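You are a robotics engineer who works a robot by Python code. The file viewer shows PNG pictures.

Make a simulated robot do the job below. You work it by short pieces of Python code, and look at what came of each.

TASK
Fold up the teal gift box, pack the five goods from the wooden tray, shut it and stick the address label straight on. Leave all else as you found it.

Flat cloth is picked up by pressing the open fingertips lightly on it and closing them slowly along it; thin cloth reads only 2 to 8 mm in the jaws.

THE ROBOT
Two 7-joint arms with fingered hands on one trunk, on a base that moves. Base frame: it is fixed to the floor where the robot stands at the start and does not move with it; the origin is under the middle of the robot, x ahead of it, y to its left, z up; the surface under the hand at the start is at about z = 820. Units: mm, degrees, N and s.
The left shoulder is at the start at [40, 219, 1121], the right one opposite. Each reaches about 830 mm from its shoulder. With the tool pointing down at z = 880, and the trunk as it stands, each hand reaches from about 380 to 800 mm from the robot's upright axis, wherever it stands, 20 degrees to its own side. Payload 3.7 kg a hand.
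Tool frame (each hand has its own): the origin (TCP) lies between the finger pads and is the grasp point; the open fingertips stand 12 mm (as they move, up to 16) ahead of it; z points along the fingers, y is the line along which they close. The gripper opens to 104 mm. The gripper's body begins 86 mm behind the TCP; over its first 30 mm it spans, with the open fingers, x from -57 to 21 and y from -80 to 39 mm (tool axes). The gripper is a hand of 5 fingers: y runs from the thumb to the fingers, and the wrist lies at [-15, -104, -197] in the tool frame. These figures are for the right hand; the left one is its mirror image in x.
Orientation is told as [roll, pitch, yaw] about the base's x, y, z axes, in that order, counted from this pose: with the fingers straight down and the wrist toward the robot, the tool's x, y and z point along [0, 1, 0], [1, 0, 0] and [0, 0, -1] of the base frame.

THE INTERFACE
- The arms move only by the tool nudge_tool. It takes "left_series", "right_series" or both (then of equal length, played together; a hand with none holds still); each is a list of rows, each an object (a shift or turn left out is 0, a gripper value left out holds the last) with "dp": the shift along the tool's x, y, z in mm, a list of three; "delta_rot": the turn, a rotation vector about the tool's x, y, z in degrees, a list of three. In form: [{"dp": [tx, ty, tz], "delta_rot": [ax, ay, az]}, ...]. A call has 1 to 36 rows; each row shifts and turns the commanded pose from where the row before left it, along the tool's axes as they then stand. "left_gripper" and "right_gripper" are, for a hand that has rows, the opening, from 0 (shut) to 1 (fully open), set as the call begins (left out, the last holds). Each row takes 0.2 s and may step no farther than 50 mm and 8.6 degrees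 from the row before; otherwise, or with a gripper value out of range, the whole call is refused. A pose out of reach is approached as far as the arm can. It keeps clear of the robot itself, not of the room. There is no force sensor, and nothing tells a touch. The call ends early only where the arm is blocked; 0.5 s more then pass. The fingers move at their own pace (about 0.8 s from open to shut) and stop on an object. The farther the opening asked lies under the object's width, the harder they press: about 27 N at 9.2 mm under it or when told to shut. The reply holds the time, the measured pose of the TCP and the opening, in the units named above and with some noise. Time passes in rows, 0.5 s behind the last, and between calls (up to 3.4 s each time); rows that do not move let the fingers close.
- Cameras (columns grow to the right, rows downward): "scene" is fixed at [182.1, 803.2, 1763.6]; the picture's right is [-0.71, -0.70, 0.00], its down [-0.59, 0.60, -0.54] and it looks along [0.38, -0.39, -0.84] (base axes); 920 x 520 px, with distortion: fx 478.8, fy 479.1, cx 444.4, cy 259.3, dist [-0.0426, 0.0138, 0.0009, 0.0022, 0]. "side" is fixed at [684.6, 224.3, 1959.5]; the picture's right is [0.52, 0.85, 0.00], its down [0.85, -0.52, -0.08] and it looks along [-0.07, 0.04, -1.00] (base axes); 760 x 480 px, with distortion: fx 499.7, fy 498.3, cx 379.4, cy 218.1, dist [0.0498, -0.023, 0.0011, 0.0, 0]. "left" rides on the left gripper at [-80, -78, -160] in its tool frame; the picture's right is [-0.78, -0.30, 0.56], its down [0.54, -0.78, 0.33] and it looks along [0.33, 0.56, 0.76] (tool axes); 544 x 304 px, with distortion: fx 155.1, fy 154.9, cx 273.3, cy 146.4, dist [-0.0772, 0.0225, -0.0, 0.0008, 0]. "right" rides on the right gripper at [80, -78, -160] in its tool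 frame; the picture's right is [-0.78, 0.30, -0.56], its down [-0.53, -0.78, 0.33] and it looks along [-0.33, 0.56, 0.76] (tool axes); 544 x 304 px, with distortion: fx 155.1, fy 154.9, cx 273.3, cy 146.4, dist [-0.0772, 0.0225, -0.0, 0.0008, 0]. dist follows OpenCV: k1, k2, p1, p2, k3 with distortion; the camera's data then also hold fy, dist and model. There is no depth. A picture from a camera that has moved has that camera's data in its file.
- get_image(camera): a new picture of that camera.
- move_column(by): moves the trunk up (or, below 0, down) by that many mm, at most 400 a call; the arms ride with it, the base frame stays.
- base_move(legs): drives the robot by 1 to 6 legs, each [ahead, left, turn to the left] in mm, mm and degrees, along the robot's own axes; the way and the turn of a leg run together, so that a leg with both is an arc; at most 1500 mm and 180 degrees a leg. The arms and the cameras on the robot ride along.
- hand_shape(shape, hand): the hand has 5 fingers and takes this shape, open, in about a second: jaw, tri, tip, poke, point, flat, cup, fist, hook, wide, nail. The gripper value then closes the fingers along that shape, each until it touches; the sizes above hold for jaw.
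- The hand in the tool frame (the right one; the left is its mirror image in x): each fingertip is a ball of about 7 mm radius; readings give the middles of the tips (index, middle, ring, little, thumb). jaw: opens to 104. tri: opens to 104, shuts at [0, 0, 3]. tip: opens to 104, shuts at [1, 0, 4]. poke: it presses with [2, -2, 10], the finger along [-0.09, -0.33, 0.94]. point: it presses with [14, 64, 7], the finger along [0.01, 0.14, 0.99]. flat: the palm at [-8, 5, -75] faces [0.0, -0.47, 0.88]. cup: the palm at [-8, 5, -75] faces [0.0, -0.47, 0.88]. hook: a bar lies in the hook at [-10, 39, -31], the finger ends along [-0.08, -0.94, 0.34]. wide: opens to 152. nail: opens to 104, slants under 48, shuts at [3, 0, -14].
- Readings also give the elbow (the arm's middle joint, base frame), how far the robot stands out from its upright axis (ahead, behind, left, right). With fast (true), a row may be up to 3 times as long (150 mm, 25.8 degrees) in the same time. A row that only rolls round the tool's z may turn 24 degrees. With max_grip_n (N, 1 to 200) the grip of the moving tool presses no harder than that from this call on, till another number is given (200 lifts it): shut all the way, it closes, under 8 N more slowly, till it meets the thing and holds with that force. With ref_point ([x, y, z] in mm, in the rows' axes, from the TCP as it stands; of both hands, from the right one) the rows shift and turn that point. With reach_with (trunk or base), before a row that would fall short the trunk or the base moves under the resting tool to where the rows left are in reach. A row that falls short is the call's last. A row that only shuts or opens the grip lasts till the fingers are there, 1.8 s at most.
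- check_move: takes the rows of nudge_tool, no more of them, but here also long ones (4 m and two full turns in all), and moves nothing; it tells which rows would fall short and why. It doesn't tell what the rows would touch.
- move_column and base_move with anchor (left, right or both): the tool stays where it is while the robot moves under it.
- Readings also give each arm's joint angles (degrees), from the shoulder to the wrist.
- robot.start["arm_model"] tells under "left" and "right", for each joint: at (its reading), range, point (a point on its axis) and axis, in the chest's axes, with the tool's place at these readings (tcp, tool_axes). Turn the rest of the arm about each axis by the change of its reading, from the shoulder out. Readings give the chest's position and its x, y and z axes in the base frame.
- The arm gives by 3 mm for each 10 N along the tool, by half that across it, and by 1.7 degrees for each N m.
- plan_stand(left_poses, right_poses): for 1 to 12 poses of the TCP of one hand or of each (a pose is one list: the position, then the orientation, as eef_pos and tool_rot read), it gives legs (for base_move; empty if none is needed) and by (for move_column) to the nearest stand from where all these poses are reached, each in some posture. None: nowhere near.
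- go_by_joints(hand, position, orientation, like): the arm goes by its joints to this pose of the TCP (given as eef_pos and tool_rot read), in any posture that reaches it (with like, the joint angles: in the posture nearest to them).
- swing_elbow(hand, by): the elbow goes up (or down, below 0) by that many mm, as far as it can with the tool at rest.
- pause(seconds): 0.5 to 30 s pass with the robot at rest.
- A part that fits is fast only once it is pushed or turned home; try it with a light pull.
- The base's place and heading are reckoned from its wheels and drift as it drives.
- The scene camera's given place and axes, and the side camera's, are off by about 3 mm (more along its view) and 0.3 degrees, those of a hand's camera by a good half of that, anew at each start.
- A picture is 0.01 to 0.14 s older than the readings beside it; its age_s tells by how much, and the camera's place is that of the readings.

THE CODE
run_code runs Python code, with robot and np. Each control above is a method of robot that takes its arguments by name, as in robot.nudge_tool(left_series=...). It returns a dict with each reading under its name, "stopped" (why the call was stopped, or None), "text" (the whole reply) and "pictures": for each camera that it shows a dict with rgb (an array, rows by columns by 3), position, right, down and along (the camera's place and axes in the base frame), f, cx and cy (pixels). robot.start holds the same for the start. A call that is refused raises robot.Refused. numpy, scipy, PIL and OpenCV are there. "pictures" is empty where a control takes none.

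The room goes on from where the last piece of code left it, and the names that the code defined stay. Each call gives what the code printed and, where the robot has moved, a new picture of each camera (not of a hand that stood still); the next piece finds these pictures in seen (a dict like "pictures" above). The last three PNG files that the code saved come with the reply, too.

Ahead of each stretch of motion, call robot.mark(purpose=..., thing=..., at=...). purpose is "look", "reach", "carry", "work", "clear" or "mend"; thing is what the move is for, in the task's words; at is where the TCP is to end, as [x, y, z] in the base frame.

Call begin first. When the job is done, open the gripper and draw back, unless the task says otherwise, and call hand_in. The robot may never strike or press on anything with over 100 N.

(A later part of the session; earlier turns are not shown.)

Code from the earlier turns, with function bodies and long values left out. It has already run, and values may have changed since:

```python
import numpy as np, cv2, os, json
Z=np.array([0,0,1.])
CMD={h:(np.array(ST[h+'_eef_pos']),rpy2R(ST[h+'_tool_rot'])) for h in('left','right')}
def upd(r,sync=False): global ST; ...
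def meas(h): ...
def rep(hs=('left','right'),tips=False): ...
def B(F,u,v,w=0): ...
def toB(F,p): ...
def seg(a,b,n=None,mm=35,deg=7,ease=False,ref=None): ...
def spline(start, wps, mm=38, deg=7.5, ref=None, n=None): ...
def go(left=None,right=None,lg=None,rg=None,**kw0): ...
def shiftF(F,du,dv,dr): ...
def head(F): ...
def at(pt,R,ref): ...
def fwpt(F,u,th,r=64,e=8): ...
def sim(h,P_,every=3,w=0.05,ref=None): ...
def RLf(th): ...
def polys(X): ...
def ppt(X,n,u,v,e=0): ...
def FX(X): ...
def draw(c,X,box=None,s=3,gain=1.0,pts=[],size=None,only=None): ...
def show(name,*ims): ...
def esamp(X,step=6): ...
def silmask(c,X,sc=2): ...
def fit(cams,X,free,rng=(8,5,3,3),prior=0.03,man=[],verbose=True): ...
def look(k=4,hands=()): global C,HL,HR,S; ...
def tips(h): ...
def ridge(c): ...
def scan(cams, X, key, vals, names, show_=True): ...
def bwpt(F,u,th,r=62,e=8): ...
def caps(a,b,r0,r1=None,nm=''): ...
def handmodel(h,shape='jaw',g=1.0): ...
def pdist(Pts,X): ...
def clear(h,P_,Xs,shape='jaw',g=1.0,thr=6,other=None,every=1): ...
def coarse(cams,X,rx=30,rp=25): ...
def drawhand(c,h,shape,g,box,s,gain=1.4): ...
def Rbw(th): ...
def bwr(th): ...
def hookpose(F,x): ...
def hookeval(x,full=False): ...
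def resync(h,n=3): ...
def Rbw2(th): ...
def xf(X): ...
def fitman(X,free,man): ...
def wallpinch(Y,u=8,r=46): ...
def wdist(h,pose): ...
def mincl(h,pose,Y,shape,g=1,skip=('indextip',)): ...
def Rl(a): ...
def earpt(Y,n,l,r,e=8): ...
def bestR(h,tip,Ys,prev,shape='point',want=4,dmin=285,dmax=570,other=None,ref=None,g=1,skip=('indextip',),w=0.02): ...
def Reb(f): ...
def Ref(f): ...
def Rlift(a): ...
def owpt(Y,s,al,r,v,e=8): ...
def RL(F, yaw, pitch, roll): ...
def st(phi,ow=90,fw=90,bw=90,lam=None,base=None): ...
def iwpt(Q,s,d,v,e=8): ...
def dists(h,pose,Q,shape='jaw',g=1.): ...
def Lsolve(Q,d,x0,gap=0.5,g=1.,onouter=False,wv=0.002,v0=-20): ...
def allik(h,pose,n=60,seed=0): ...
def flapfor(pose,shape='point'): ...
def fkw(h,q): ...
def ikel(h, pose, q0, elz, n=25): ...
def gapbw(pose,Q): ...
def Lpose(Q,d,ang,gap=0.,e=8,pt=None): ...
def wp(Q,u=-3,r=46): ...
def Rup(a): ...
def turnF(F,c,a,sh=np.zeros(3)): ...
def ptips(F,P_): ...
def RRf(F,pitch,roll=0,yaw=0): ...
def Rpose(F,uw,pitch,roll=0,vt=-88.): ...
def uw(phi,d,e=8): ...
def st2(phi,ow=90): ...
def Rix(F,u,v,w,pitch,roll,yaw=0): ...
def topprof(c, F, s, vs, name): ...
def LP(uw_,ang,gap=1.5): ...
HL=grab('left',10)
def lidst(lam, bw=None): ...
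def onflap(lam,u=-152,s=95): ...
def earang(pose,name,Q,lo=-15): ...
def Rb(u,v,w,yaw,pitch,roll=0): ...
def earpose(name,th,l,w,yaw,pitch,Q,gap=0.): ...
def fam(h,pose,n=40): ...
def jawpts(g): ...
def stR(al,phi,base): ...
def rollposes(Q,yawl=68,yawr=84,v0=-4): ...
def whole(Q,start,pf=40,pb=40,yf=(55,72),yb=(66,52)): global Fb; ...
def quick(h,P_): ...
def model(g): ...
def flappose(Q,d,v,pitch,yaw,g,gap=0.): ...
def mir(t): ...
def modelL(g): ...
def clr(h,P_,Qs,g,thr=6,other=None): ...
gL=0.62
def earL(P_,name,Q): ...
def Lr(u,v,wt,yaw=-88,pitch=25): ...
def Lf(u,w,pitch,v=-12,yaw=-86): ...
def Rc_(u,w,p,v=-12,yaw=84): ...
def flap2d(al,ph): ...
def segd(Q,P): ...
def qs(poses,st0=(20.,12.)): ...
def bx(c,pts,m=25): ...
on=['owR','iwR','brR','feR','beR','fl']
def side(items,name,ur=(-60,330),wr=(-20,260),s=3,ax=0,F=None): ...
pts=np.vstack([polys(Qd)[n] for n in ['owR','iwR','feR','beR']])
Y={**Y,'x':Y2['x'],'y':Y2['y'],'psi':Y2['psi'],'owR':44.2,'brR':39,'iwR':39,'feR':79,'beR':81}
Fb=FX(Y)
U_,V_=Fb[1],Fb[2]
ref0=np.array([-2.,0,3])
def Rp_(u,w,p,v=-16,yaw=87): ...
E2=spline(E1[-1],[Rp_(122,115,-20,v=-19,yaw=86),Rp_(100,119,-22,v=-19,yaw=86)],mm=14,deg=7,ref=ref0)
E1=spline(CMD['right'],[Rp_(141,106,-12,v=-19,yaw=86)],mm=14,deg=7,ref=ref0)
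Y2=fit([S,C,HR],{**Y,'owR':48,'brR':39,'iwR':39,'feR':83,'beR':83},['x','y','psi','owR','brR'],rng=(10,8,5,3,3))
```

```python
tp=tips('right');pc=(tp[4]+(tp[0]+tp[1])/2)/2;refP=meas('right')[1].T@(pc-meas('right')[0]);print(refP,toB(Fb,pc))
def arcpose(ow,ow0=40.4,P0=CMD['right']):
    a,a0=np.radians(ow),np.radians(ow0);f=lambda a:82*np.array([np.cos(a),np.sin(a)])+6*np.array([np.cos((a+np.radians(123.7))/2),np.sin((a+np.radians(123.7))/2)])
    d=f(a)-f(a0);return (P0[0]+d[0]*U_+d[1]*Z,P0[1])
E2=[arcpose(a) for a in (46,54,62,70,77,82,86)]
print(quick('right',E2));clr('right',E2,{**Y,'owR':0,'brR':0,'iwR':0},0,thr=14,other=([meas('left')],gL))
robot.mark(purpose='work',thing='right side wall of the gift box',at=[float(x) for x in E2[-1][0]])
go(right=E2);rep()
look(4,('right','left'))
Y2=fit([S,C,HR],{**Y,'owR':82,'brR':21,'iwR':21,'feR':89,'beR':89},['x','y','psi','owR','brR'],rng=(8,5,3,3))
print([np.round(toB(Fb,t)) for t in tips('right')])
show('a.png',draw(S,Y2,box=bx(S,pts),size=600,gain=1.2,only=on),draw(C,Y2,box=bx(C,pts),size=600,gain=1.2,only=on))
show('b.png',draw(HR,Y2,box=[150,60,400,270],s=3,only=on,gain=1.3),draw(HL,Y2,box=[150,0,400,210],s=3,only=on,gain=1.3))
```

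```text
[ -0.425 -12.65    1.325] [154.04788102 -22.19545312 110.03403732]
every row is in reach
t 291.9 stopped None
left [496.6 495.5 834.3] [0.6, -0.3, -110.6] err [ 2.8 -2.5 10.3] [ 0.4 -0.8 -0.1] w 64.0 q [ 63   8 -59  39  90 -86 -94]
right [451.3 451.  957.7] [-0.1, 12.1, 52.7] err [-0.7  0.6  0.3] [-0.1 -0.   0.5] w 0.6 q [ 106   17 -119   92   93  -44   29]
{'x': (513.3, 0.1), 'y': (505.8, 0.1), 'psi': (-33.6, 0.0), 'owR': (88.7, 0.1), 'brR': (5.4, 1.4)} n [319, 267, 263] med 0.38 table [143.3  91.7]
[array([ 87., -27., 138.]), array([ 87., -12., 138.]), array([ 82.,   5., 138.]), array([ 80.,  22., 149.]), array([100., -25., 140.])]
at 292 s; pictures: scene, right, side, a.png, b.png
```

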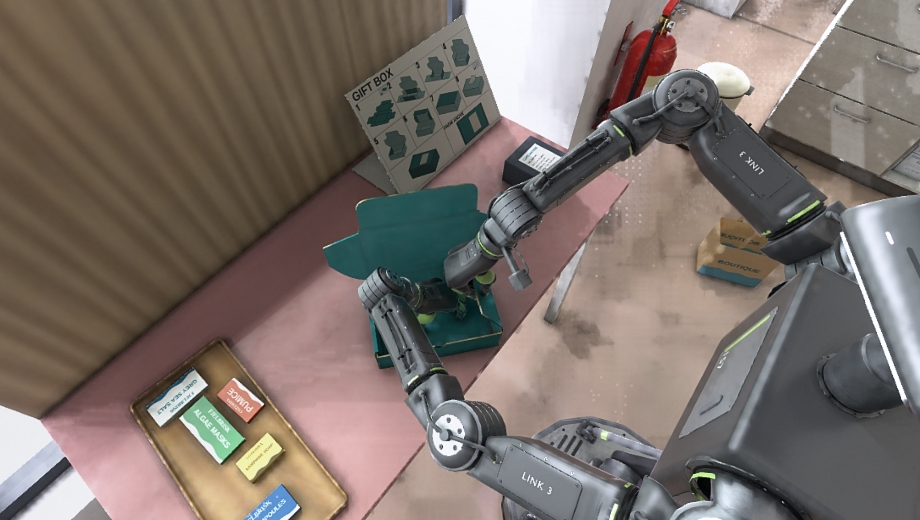

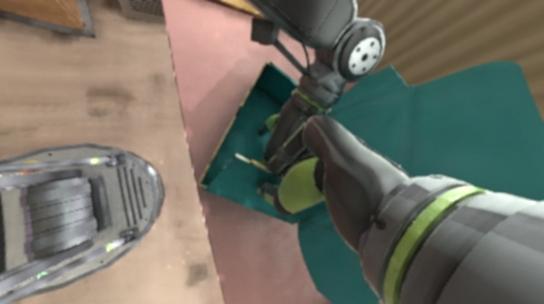

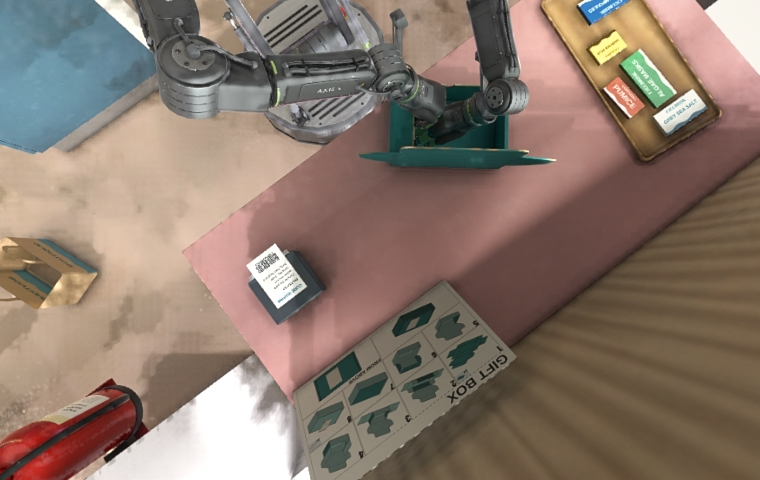

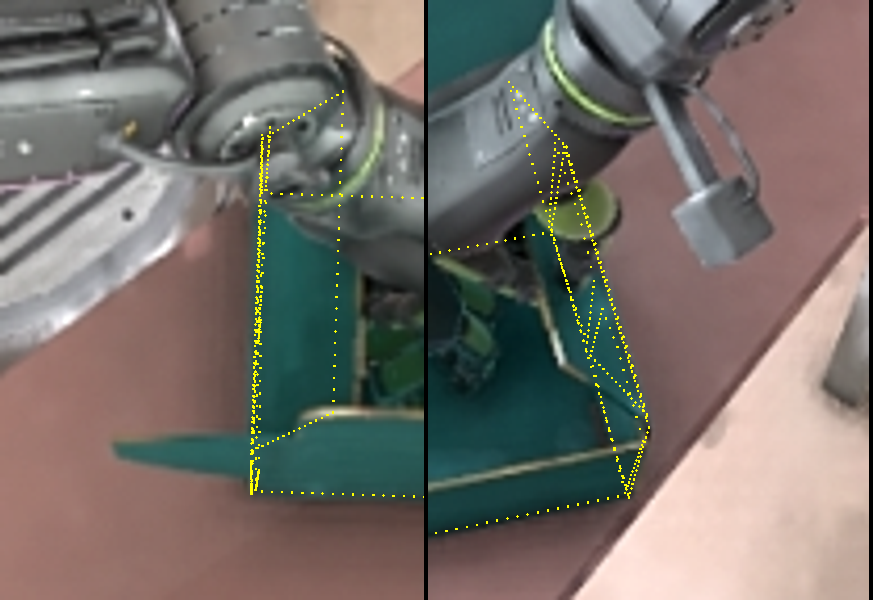

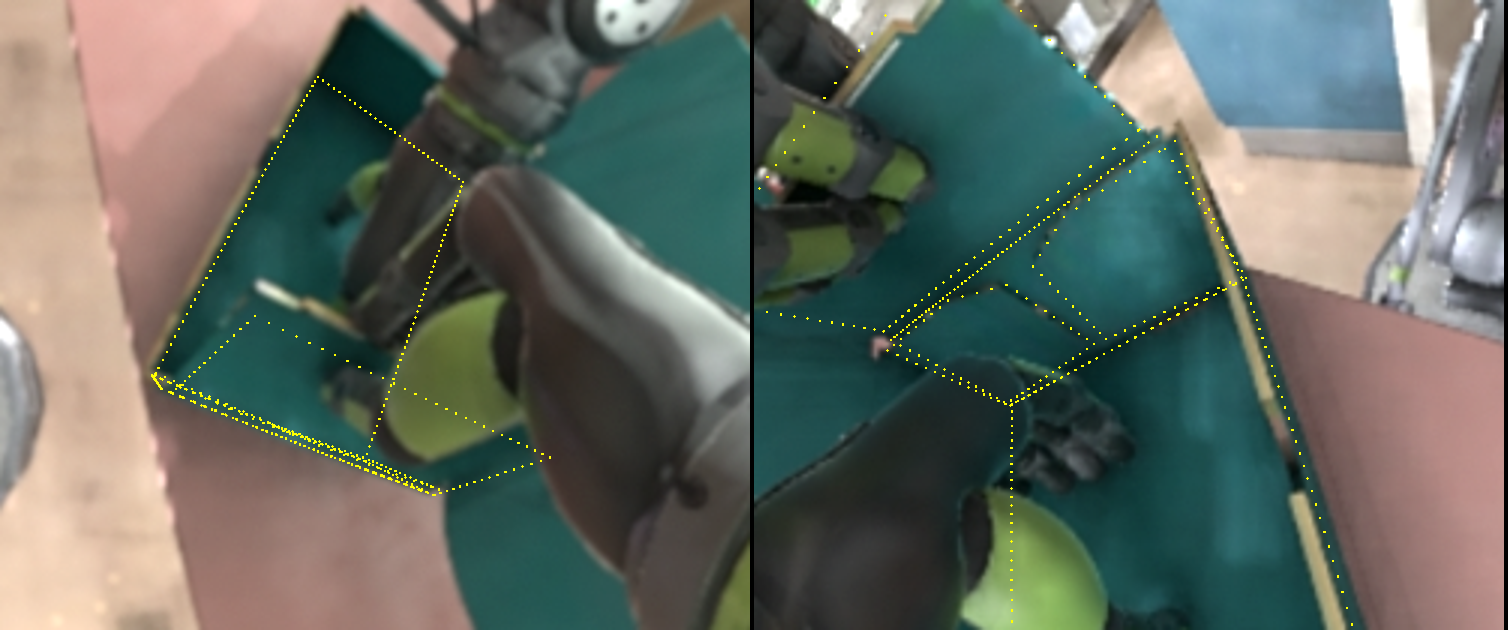

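```python
Y={**Y,'x':Y2['x'],'y':Y2['y'],'psi':Y2['psi']}
Fb=FX(Y);hb=head(Fb);U_,V_=Fb[1],Fb[2]
def Pp_(u,w,p,v=-22,yaw=86): return at(B(Fb,u,v,w),RRf(Fb,p,0,yaw),refP)
def Th_(u,w,p,g,v=-12,yaw=80): return at(B(Fb,u,v,w),RRf(Fb,p,0,yaw),jawpts(g)[2])
A1=spline(CMD['right'],[Pp_(135,143,2),Pp_(178,131,18,yaw=84)],mm=22,deg=7,ref=refP)
gR=0.55
A2=spline(A1[-1],[Th_(220,122,36,gR,v=-20,yaw=82),Th_(246,112,50,gR,v=-15),Th_(264,88,54,gR,v=-10,yaw=78)],mm=22,deg=7)
print(len(A1),len(A2),quick('right',A1+A2))
Qr={**Y,'owR':48,'brR':17,'iwR':17,'feR':81,'beR':81}
clr('right',A2,Qr,[.2,.4,.55],thr=12,other=([meas('left')],gL))
# left hop
def Lf_(u,v,w,yaw): return (B(Fb,u,v,w),RRf(Fb,0,0,yaw))
print(np.round(toB(Fb,CMD['left'][0]),1))
for yaw,u,v in((-40,-42,-8),(-30,-42,-12),(-50,-45,-5)):
    P_=Lf_(u,v,14,yaw);print(yaw,round(wdist('left',P_)),quick('left',seg(CMD['left'],P_)));clr('left',[P_],Qr,gL,thr=14)
side([('box',Qr,'teal'),('right',A2[2],gR,'pink'),('right',A2[-3],gR,'orange'),('right',A2[-1],gR,'red'),('left',Lf_(-42,-8,14,-40),gL,'blue')],'a.png',ur=(-140,330),s=2.5)
```

```text
5 7 every row is in reach
r 0 thumb-iwR -8
r 1 thumbtip-iwR 7
r 4 middletip-iwR 11
[ 17.3 -11.9   4. ]
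-40 561 every row is in reach
l 0 middletip-fl 0; little-bw 9; middletip-table 2
-30 541 every row is in reach
l 0 middletip-fl 0; little-bw 14; middletip-table 2
-50 582 every row is in reach
l 0 middletip-fl 0; little-bw 7; middletip-table 2
at 292 s; pictures: scene, side, a.png
```

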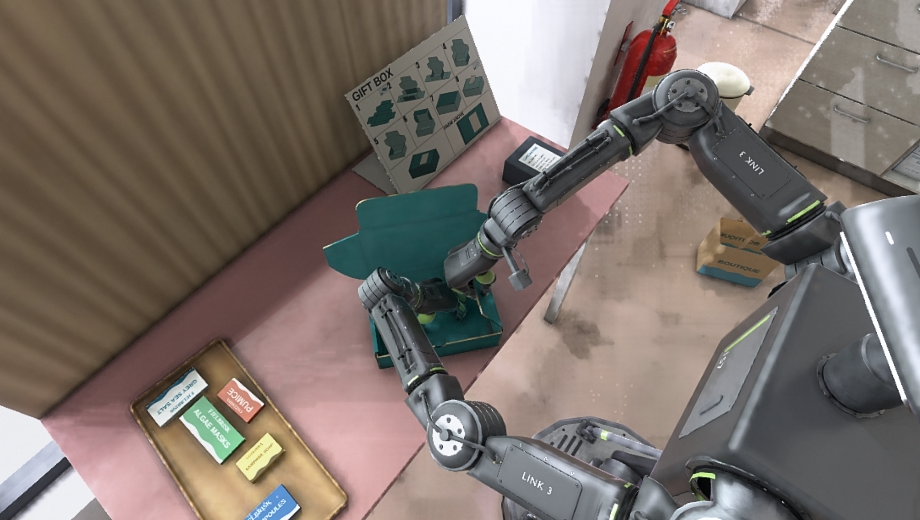

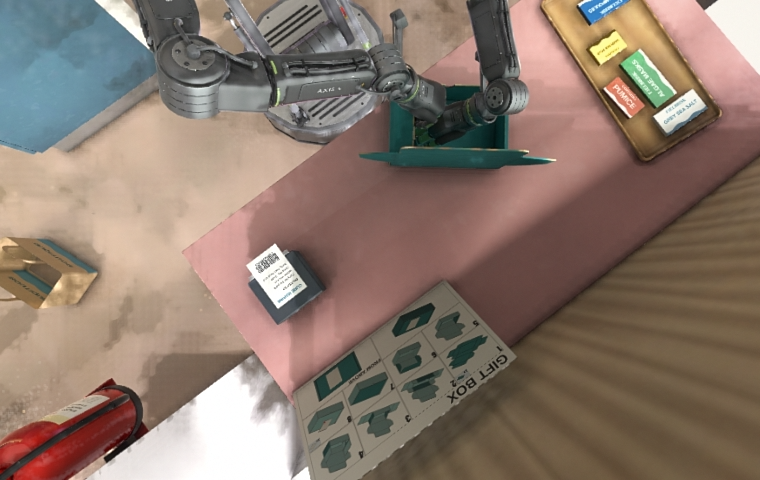

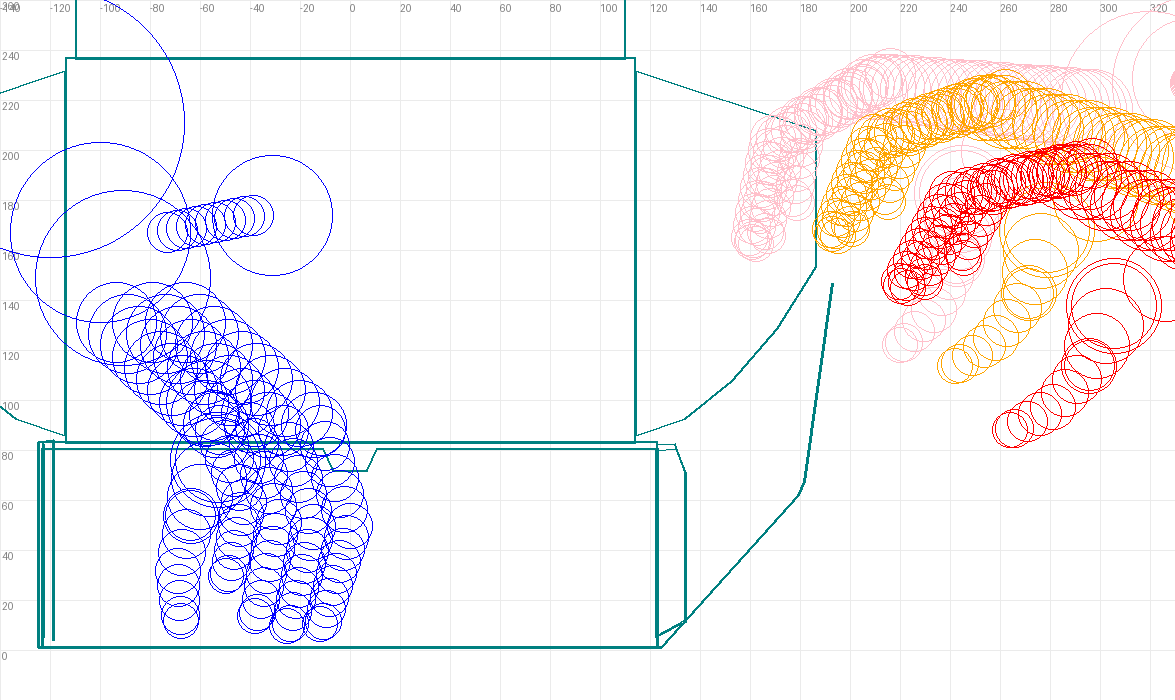

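```python
A2=spline(A1[-1],[Th_(222,125,36,gR,v=-20,yaw=82),Th_(248,116,50,gR,v=-15),Th_(266,90,54,gR,v=-10,yaw=78)],mm=22,deg=7)
robot.mark(purpose='reach',thing='outside of the right side wall of the gift box',at=[float(x) for x in A2[-1][0]])
go(right=A1);go(right=A2,rg=gR);rep()
look(4,('right',))
Y2=fit([S,C,HR],Qr,['x','y','psi','owR','brR'],rng=(12,8,5,3,3))
for k,nm in(('feR',['feR']),('beR',['beR'])):
    Y2[k]=scan([S,C],Y2,k,np.arange(60,100,1.),nm)
show('a.png',draw(S,Y2,box=bx(S,pts),size=600,gain=1.2,only=on),draw(C,Y2,box=bx(C,pts),size=600,gain=1.2,only=on))
show('b.png',draw(HR,Y2,box=[120,30,400,270],s=3,only=on,gain=1.3))
```

```text
t 295.1 stopped None
left [497.4 495.  833.6] [0.5, -0.3, -110.5] err [ 3.6 -3.   9.6] [ 0.5 -0.7 -0. ] w 63.4 q [ 63   8 -59  39  90 -86 -94]
right [371.8 304.3 940.4] [0.0, -54.3, 44.5] err [ 0.3  0.9 -0.2] [ 0.2 -0.2  0.1] w 57.7 q [ 32  71 -82 127 -87 -36 137]
{'x': (514.3, 0.1), 'y': (506.2, 0.1), 'psi': (-33.6, 0.0), 'owR': (37.9, 0.4), 'brR': (20.4, 0.6)} n [260, 286, 198] med 0.23 table [144.4  92.1]
feR 78.0 per cam [np.float64(78.0), np.float64(77.0)]
beR 79.0 per cam [np.float64(79.0), np.float64(79.0)]
at 295 s; pictures: scene, right, side, a.png, b.png
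```

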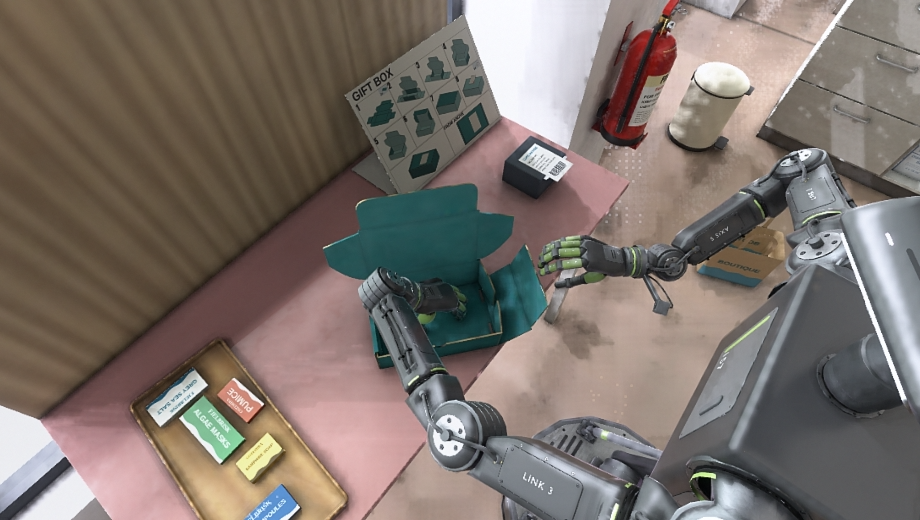

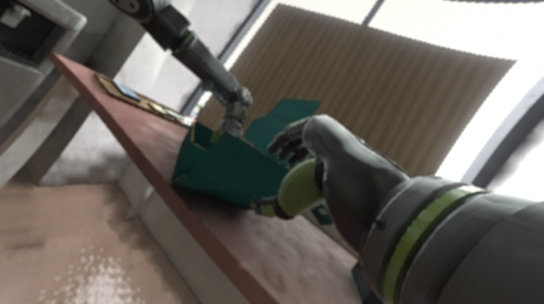

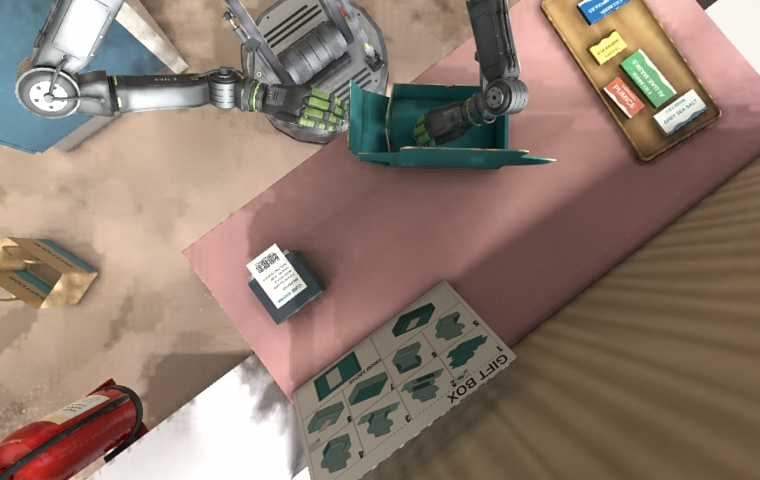

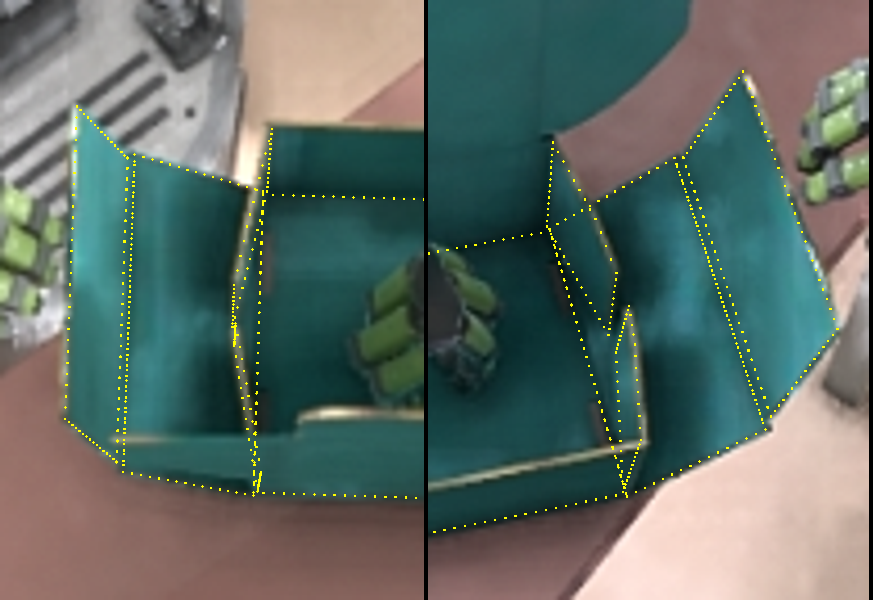

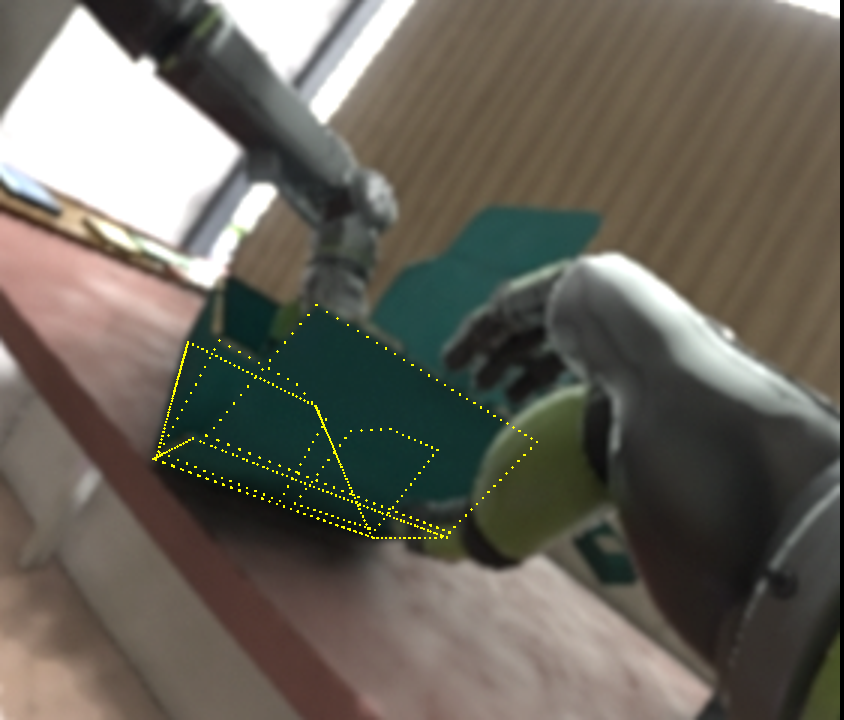

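```python
Y={**Y,'x':Y2['x'],'y':Y2['y'],'psi':Y2['psi'],'owR':38,'brR':18.7,'iwR':18.7,'feR':78,'beR':79}
Fb=FX(Y);hb=head(Fb);U_,V_=Fb[1],Fb[2]
def Fi_(u,w,p,g,v=-5,yaw=80): return at(B(Fb,u,v,w),RRf(Fb,p,0,yaw),(jawpts(g)[0]+jawpts(g)[1])/2)
L0=CMD['left'];Lt=Lf_(-42,-12,4.5,-30)
H1=spline(L0,[(L0[0]+17*Z,L0[1]),Lf_(-12,-14,24,-55),Lf_(-42,-12,22,-30),Lt],mm=16,deg=7.5)
R1=spline(CMD['right'],[Fi_(222,106,62,gR,yaw=78)],n=len(H1))
print(len(H1),quick('left',H1));clr('left',H1[1:-1],Y,gL,thr=8)
R2=spline(R1[-1],[Fi_(194,111,63,gR,yaw=78),Fi_(168,116,63,gR,yaw=78),Fi_(141,116,62,gR,yaw=79),Th_(159.5,59,53,gR,v=-10,yaw=81),Th_(146.5,64,40,gR,v=-9,yaw=84),Th_(132.5,65,28,gR,v=-8,yaw=86)],mm=16,deg=5,ref=jawpts(gR)[2])
print(len(R2),quick('right',R1+R2))
def st(ow,phi): return {**Y,'owR':ow,'brR':phi/2,'iwR':phi/2,'feR':90,'beR':90}
clr('right',R1[-1:],Y,gR,thr=12)
chk=[(Fi_(168,116,63,gR,yaw=78),st(48,65),gR),(Fi_(141,116,62,gR,yaw=79),st(55,80),gR),(Th_(146.5,64,40,gR,v=-9,yaw=84),st(78,85),gR),(R2[-1],st(90,87),gR),(Th_(132.5,50,14,.45,v=-8,yaw=87),st(90,122),.45),(Th_(132.5,34,8,.22,v=-8,yaw=88),st(90,160),.22),(Th_(132.5,30,16,.06,v=-8,yaw=88),st(90,180),.06)]
for P_,Q_,g in chk: clr('right',[P_],Q_,g,thr=10,other=([Lf_(-42,-12,14,-30)],gL))
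side([('box',st(55,80),'pink',['owR','brR','iwR']),('right',chk[1][0],gR,'pink'),('box',st(90,87),'teal'),('right',chk[3][0],gR,'orange'),('box',st(90,160),'red',['iwR']),('right',chk[5][0],.22,'red'),('left',Lf_(-42,-12,14,-30),gL,'blue')],'a.png',ur=(-140,330),s=2.5)
```

```text
9 every row is in reach
l 6 middletip-fl 6; middletip-table 8
13 every row is in reach
r 0 index-iwR 5
r 0 indextip-iwR -2
r 0 thumbtip-owR 3; thumb-brR 7; indextip-iwR -1
r 0 thumbtip-owR 0; thumb-brR 7; middletip-iwR -1
r 0 thumbtip-feR 2; thumbtip-owR -0; thumb-brR 8; middletip-iwR -1
r 0 thumbtip-feR 2; thumbtip-beR 9; thumbtip-owR -0; thumb-brR 8; middletip-iwR -3
r 0 thumbtip-feR 2; thumbtip-beR 8; thumbtip-owR 0; thenar-brR 2; middletip-iwR -2
r 0 thumbtip-feR 2; littletip-beR -4; littletip-owR -2; little-brR 8; littletip-iwR -8
at 295 s; pictures: scene, side, a.png
```

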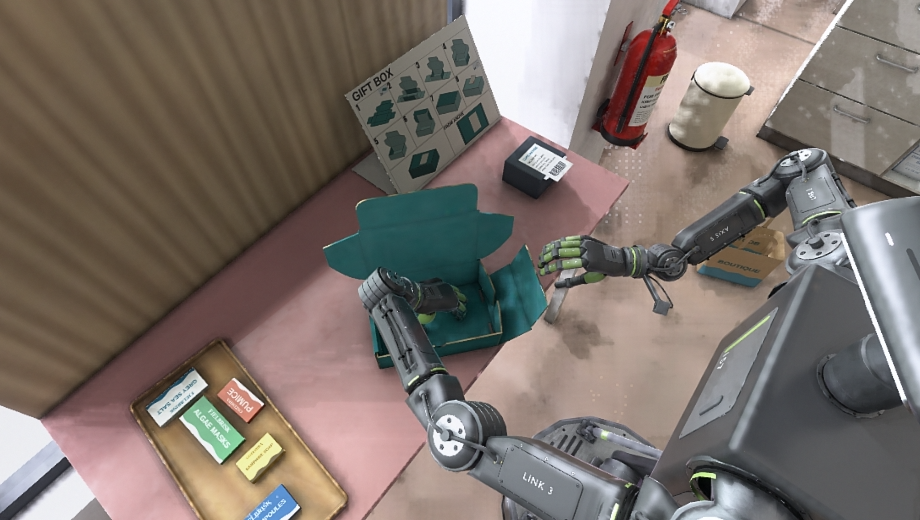

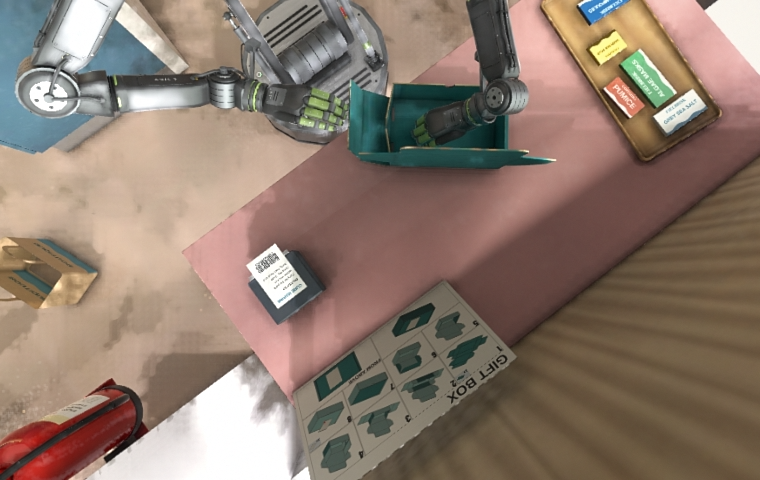

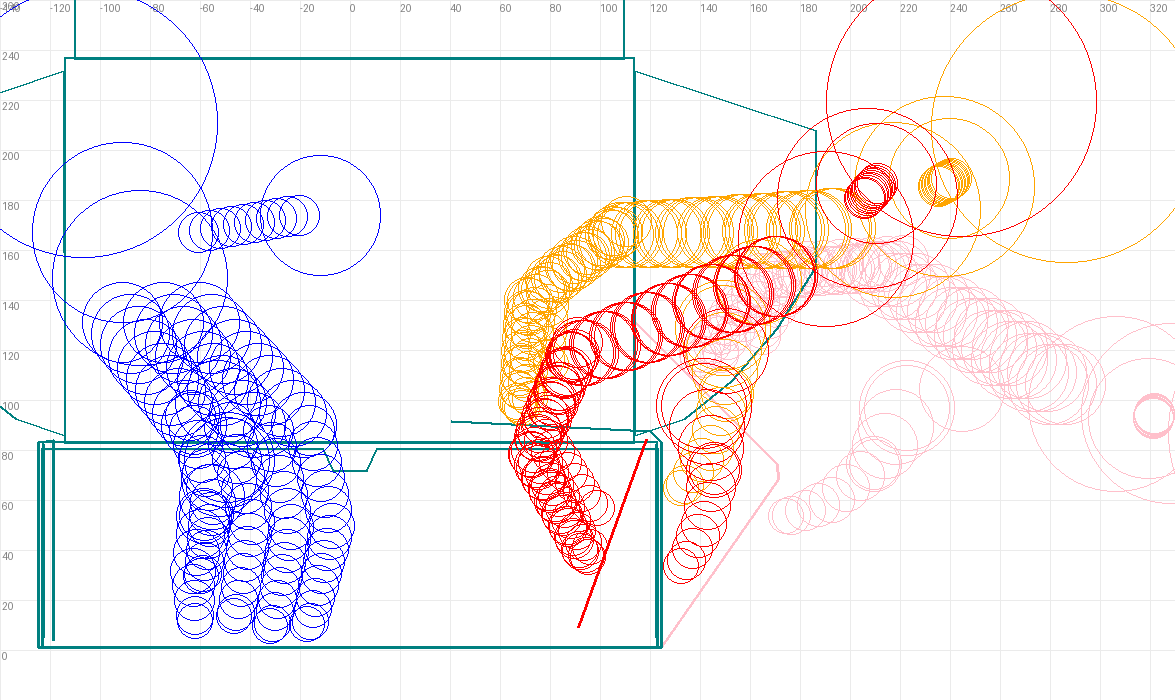

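```python
R1=spline(CMD['right'],[Fi_(226,107,62,gR,yaw=78)],n=len(H1))
robot.mark(purpose='reach',thing='floor and right side wall of the gift box',at=[float(x) for x in H1[-1][0]])
go(left=H1,right=R1);rep()
look(3)
Y2=fit([S,C],Y,['x','y','psi','owR','brR'],rng=(8,5,3,3))
assert np.hypot(Y2['x']-Y['x'],Y2['y']-Y['y'])<3 and abs(Y2['psi']-Y['psi'])<1.5
R2=spline(CMD['right'],[Fi_(194,111,63,gR,yaw=78),Fi_(168,116,63,gR,yaw=78),Fi_(141,116,62,gR,yaw=79),Th_(159.5,59,53,gR,v=-10,yaw=81),Th_(146.5,64,40,gR,v=-9,yaw=84),Th_(132.5,65,28,gR,v=-8,yaw=86)],mm=16,deg=5,ref=jawpts(gR)[2])
robot.mark(purpose='work',thing='right side wall of the gift box',at=[float(x) for x in R2[-1][0]])
go(right=R2);rep()
look(4,('right','left'))
Y2=fit([S,C,HR],st(89,87),['x','y','psi','owR','fw','bw'],rng=(8,5,3,3))
print([np.round(toB(Fb,t)) for t in tips('right')])
show('a.png',draw(S,Y2,box=bx(S,pts,50),size=600,gain=1.2,only=on),draw(C,Y2,box=bx(C,pts,50),size=600,gain=1.2,only=on))
show('b.png',draw(HR,Y2,box=[150,60,400,270],s=3,only=on,gain=1.3),draw(HL,Y2,box=[120,0,370,210],s=3,only=on,gain=1.3))
```

```text
t 297.3 stopped None
left [529.8 544.4 833.4] [0.3, -0.2, -63.3] err [ 2.2 -3.4  8.9] [-0.  -0.4  0.3] w 63.9 q [ 55  23 -56  64  79 -62 -45]
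right [367.4 308.8 896.3] [-0.2, -62.5, 44.9] err [-1.7  0.1 -1.1] [ 0.3 -0.4  0.3] w 58.2 q [  28   63  -86  114 -106  -48  149]
{'x': (515.6, 0.1), 'y': (507.7, 0.1), 'psi': (-34.2, 0.0), 'owR': (13.5, 0.5), 'brR': (51.6, 0.5)} n [257, 265] med 0.28 table [145.8  93.4]
t 300.5 stopped None
left [530.4 545.6 834. ] [0.3, -0.3, -63.6] err [ 2.8 -2.2  9.5] [-0.1 -0.4  0. ] w 63.8 q [ 55  23 -56  63  79 -62 -46]
right [450.8 427.1 904. ] [0.0, -28.2, 52.6] err [-2.3  2.4  0. ] [ 0.2 -0.1  0.2] w 58.8 q [  77   42 -109  111   -8  -26   88]
{'x': (525.8, 0.1), 'y': (519.7, 0.1), 'psi': (-34.2, 0.0), 'owR': (65.0, 1.6), 'fw': (85.3, 0.1), 'bw': (85.7, 0.0)} n [238, 186, 188] med 0.3 table [157.1 104.4]
[array([ 67., -11.,  97.]), array([69.,  4., 98.]), array([ 71.,  20., 101.]), array([ 76.,  36., 112.]), array([133., -12.,  64.])]
at 301 s; pictures: scene, right, left, side, a.png, b.png
```

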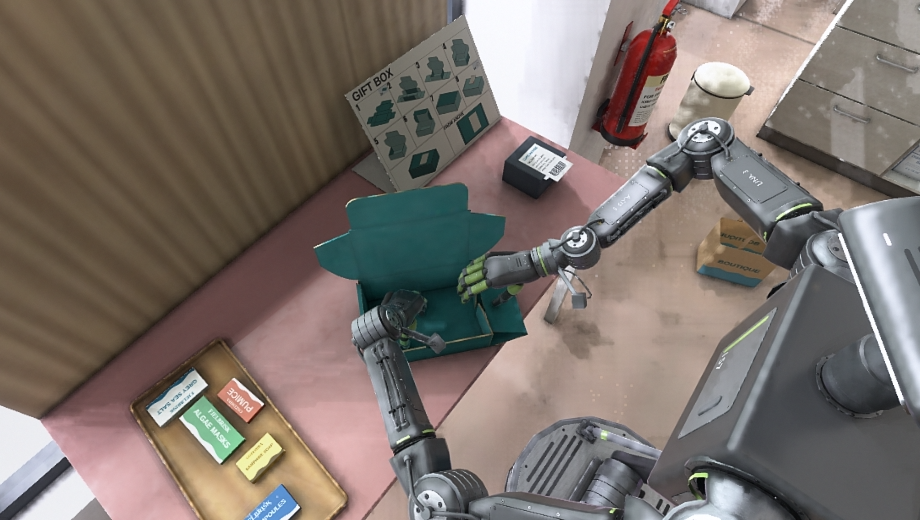

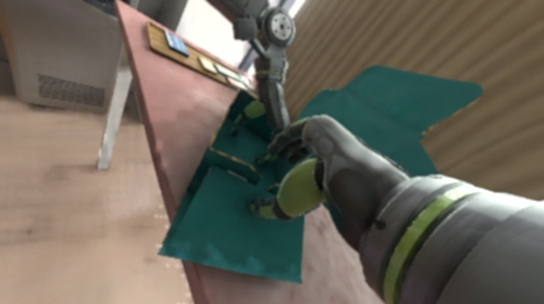

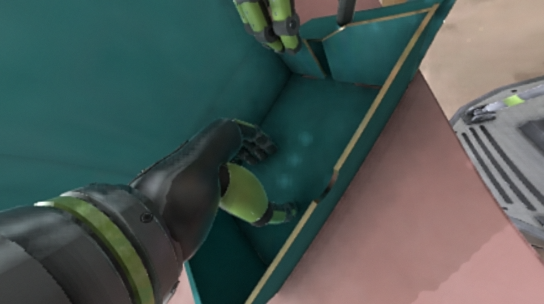

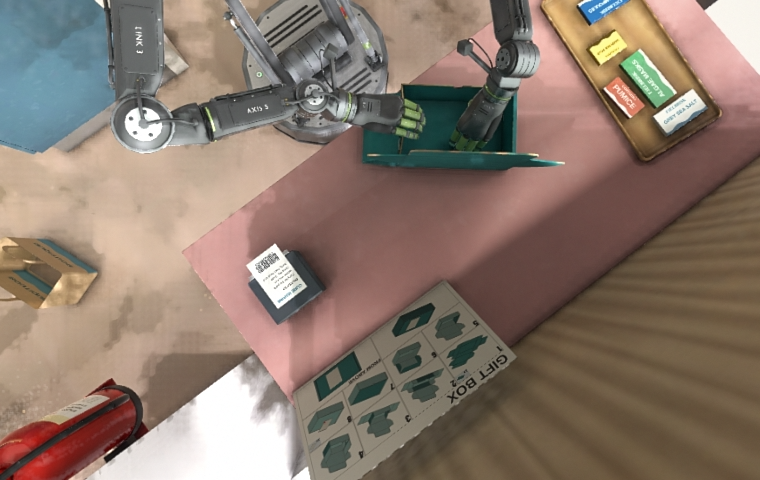

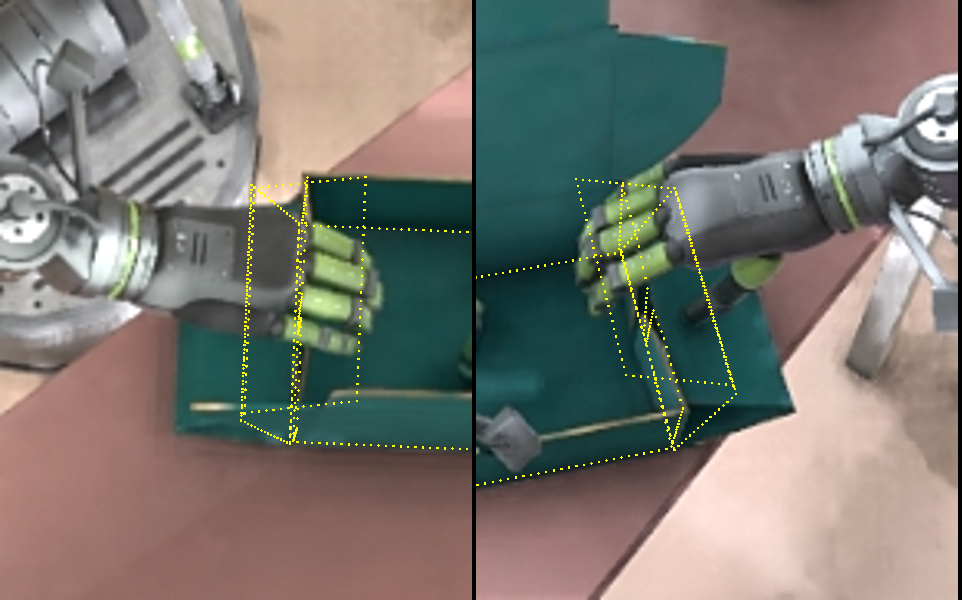

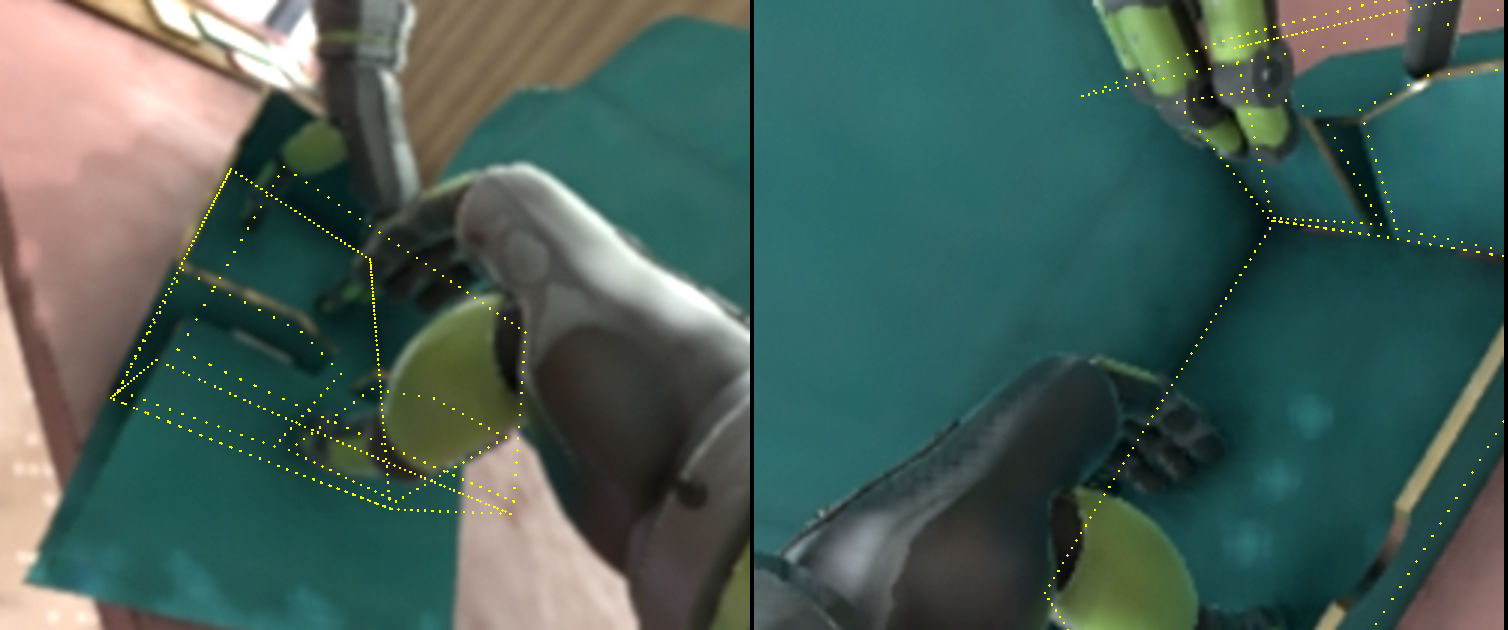

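```python
Y={**Y,'x':Y2['x'],'y':Y2['y'],'psi':Y2['psi']}
Fb=FX(Y);hb=head(Fb);U_,V_=Fb[1],Fb[2]
man=[(HR,'owR',206.5,-79.5,np.array([150+25/3,60+582/3])-.5),(HR,'iwR',292.5,-72.5,np.array([150+178/3,60+320/3])-.5),(HR,'iwR',212.5,75.5,np.array([301.,283.]))]
Y2=fit([S,C,HR],{**Y,'owR':25,'brR':65,'iwR':65,'feR':80,'beR':80},['x','y','psi','owR','brR','iwR'],rng=(8,5,3,3),man=man)
for k,nm in(('feR',['feR']),('beR',['beR'])):
    Y2[k]=scan([S,C,HL,HR],Y2,k,np.arange(60,110,1.),nm)
print([np.round(toB(Fb,t)) for t in tips('right')],toB(Fb,ppt(Y2,'iwR',292.5,0)))
show('a.png',draw(S,Y2,box=bx(S,pts,50),size=600,gain=1.4,only=on),draw(C,Y2,box=bx(C,pts,50),size=600,gain=1.4,only=on))
show('b.png',draw(HR,Y2,box=[150,80,400,290],s=3,only=on,gain=1.6),draw(HL,Y2,box=[230,0,480,210],s=3,only=on,gain=1.3))
side([('box',Y2,'teal'),('right',meas('right'),gR,'red'),('left',meas('left'),gL,'blue')],'c.png',ur=(-140,330),s=2.5)
```

```text
{'x': (525.8, 0.1), 'y': (519.3, 0.1), 'psi': (-34.3, 0.0), 'owR': (17.0, 0.1), 'brR': (64.3, 1.3), 'iwR': (77.8, 1.4)} n [295, 253, 273] med 0.35 table [157.1 104. ]
feR 96.0 per cam [np.float64(98.0), np.float64(95.0), np.float64(96.0), np.float64(100.0)]
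beR 96.0 per cam [np.float64(95.0), np.float64(96.0), np.float64(95.0), np.float64(96.0)]
[array([ 85., -13.,  97.]), array([86.,  3., 98.]), array([ 89.,  19., 101.]), array([ 94.,  35., 112.]), array([151., -13.,  64.])] [1.29412091e+02 1.28398492e-01 5.94868236e+01]
at 301 s; pictures: a.png, b.png, c.png
```

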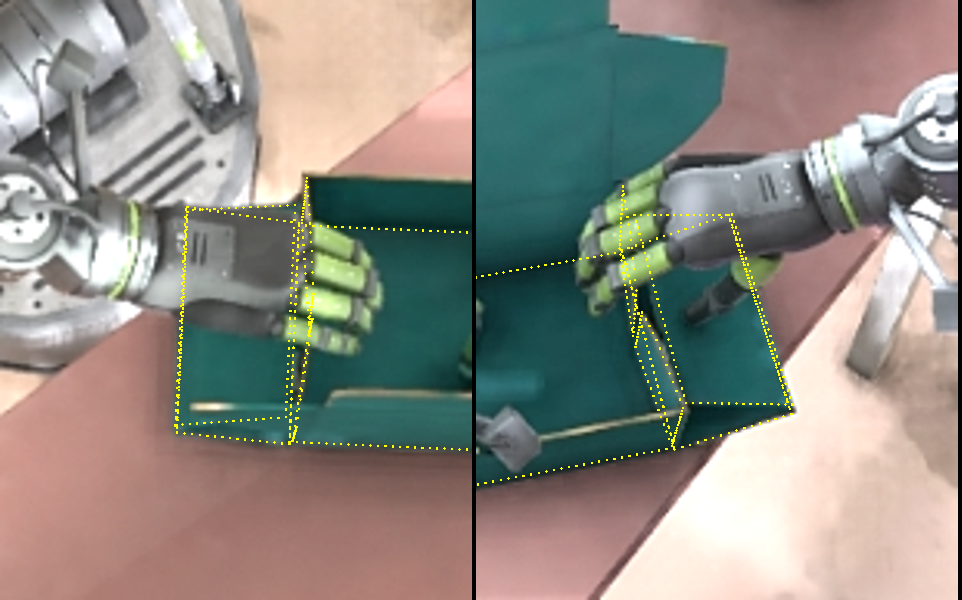

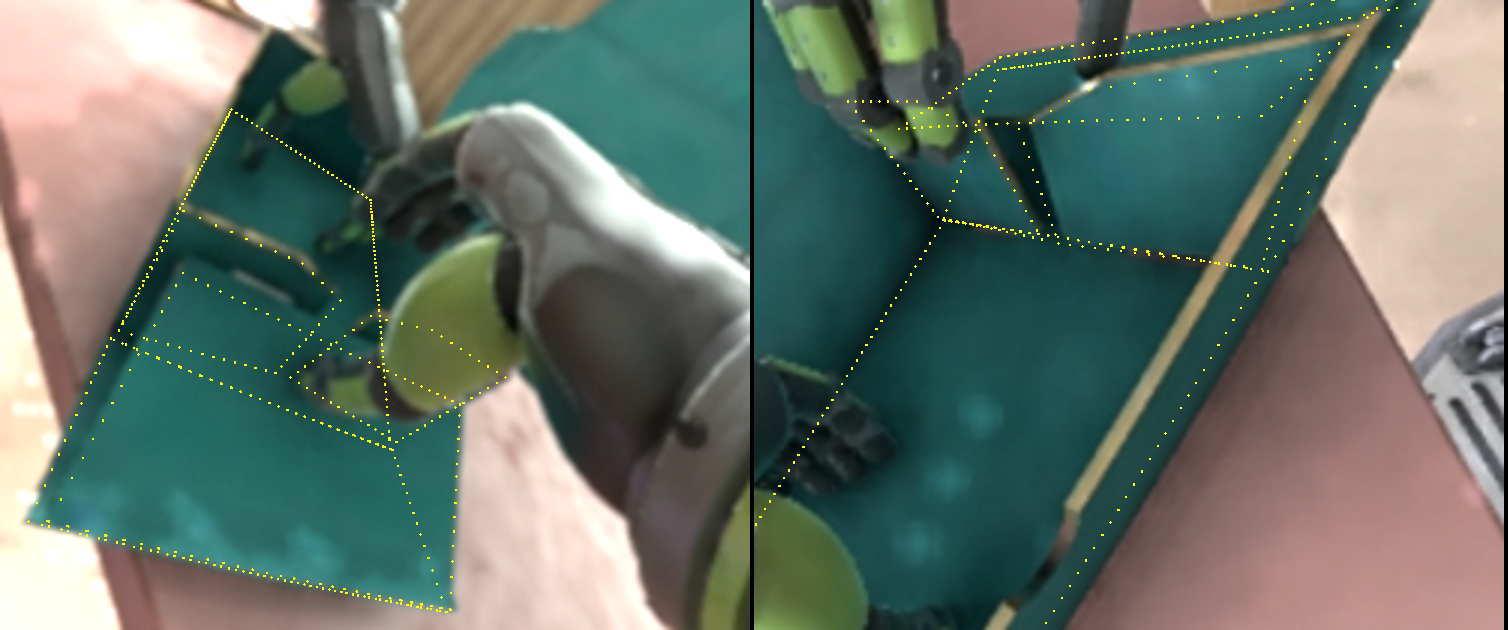

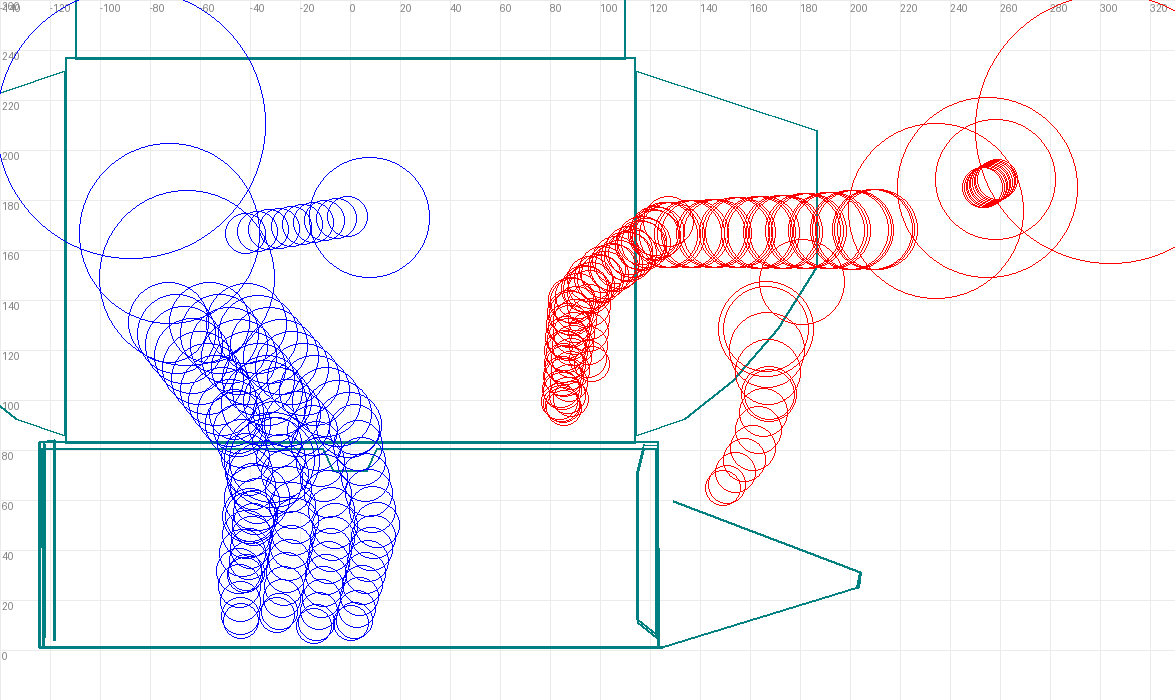

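```python
Y={**Y2};Fb=FX(Y);hb=head(Fb);U_,V_=Fb[1],Fb[2]
thR=jawpts(gR)[2]
c0=toB(Fb,CMD['right'][0]+CMD['right'][1]@thR);m0=toB(Fb,tips('right')[4]);print(c0,m0)
X1=spline(CMD['right'],[Th_(146,73,26,gR,v=c0[1],yaw=86),Th_(142,83,23,gR,v=c0[1],yaw=86),Th_(138,96,18,gR,v=c0[1],yaw=86)],mm=7,deg=5,ref=thR)
print(len(X1),quick('right',X1));clr('right',X1,{**Y,'owR':0,'brR':0,'iwR':0},gR,thr=12,other=([meas('left')],gL))
robot.mark(purpose='mend',thing='right side wall of the gift box',at=[float(x) for x in X1[-1][0]])
go(right=X1);rep()
def flapfit(Q,cams=None,free=('x','y','psi','owR','brR'),rng=(10,8,5,3,3),ears=True):
    look(4,('right','left'))
    Y2=fit([S,C,HR],Q,list(free),rng=rng)
    if ears:
        for k,nm in(('feR',['feR']),('beR',['beR'])):Y2[k]=scan([S,C,HL,HR],Y2,k,np.arange(60,125,1.),nm)
    print([np.round(toB(FX(Y2),t)) for t in tips('right')],'tip',np.round(toB(FX(Y2),ppt(Y2,'iwR',292.5,0))))
    pts=np.vstack([polys(Y2)[n] for n in ['owR','iwR','feR','beR']])
    show('a.png',draw(S,Y2,box=bx(S,pts,30),size=600,gain=1.4,only=on),draw(C,Y2,box=bx(C,pts,30),size=600,gain=1.4,only=on))
    show('b.png',draw(HR,Y2,box=[150,80,400,290],s=3,only=on,gain=1.6),draw(HL,Y2,box=[230,0,480,210],s=3,only=on,gain=1.3))
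    return Y2
Y2=flapfit({**Y,'owR':36,'brR':56,'iwR':58,'feR':80,'beR':80})
```

```text
[149.91479651  -8.59229069  65.        ] [150.8134553  -12.76725812  63.88068757]
5 every row is in reach
t 302.8 stopped None
left [530.2 545.3 834.2] [0.3, -0.4, -63.6] err [ 2.6 -2.5  9.7] [-0.2 -0.4  0. ] w 64.0 q [ 55  23 -56  64  79 -62 -45]
right [460.6 437.5 930.5] [0.0, -18.2, 51.8] err [-1.3  1.   1.1] [ 0.2 -0.1  0.1] w 56.7 q [  97   33 -123  110   16  -26   86]
{'x': (525.5, 0.1), 'y': (519.8, 0.1), 'psi': (-34.1, 0.0), 'owR': (27.6, 0.1), 'brR': (60.0, 0.3)} n [285, 256, 270] med 0.31 table [156.9 104.4]
feR 82.0 per cam [np.float64(124.0), np.float64(82.0), np.float64(96.0), np.float64(101.0)]
beR 95.0 per cam [np.float64(89.0), np.float64(97.0), np.float64(96.0), np.float64(120.0)]
[array([ 69., -10., 117.]), array([ 70.,   6., 118.]), array([ 72.,  22., 122.]), array([ 76.,  38., 134.]), array([139., -10.,  97.])] tip [131.  -0.  90.]
at 303 s; pictures: scene, right, side, a.png, b.png
```

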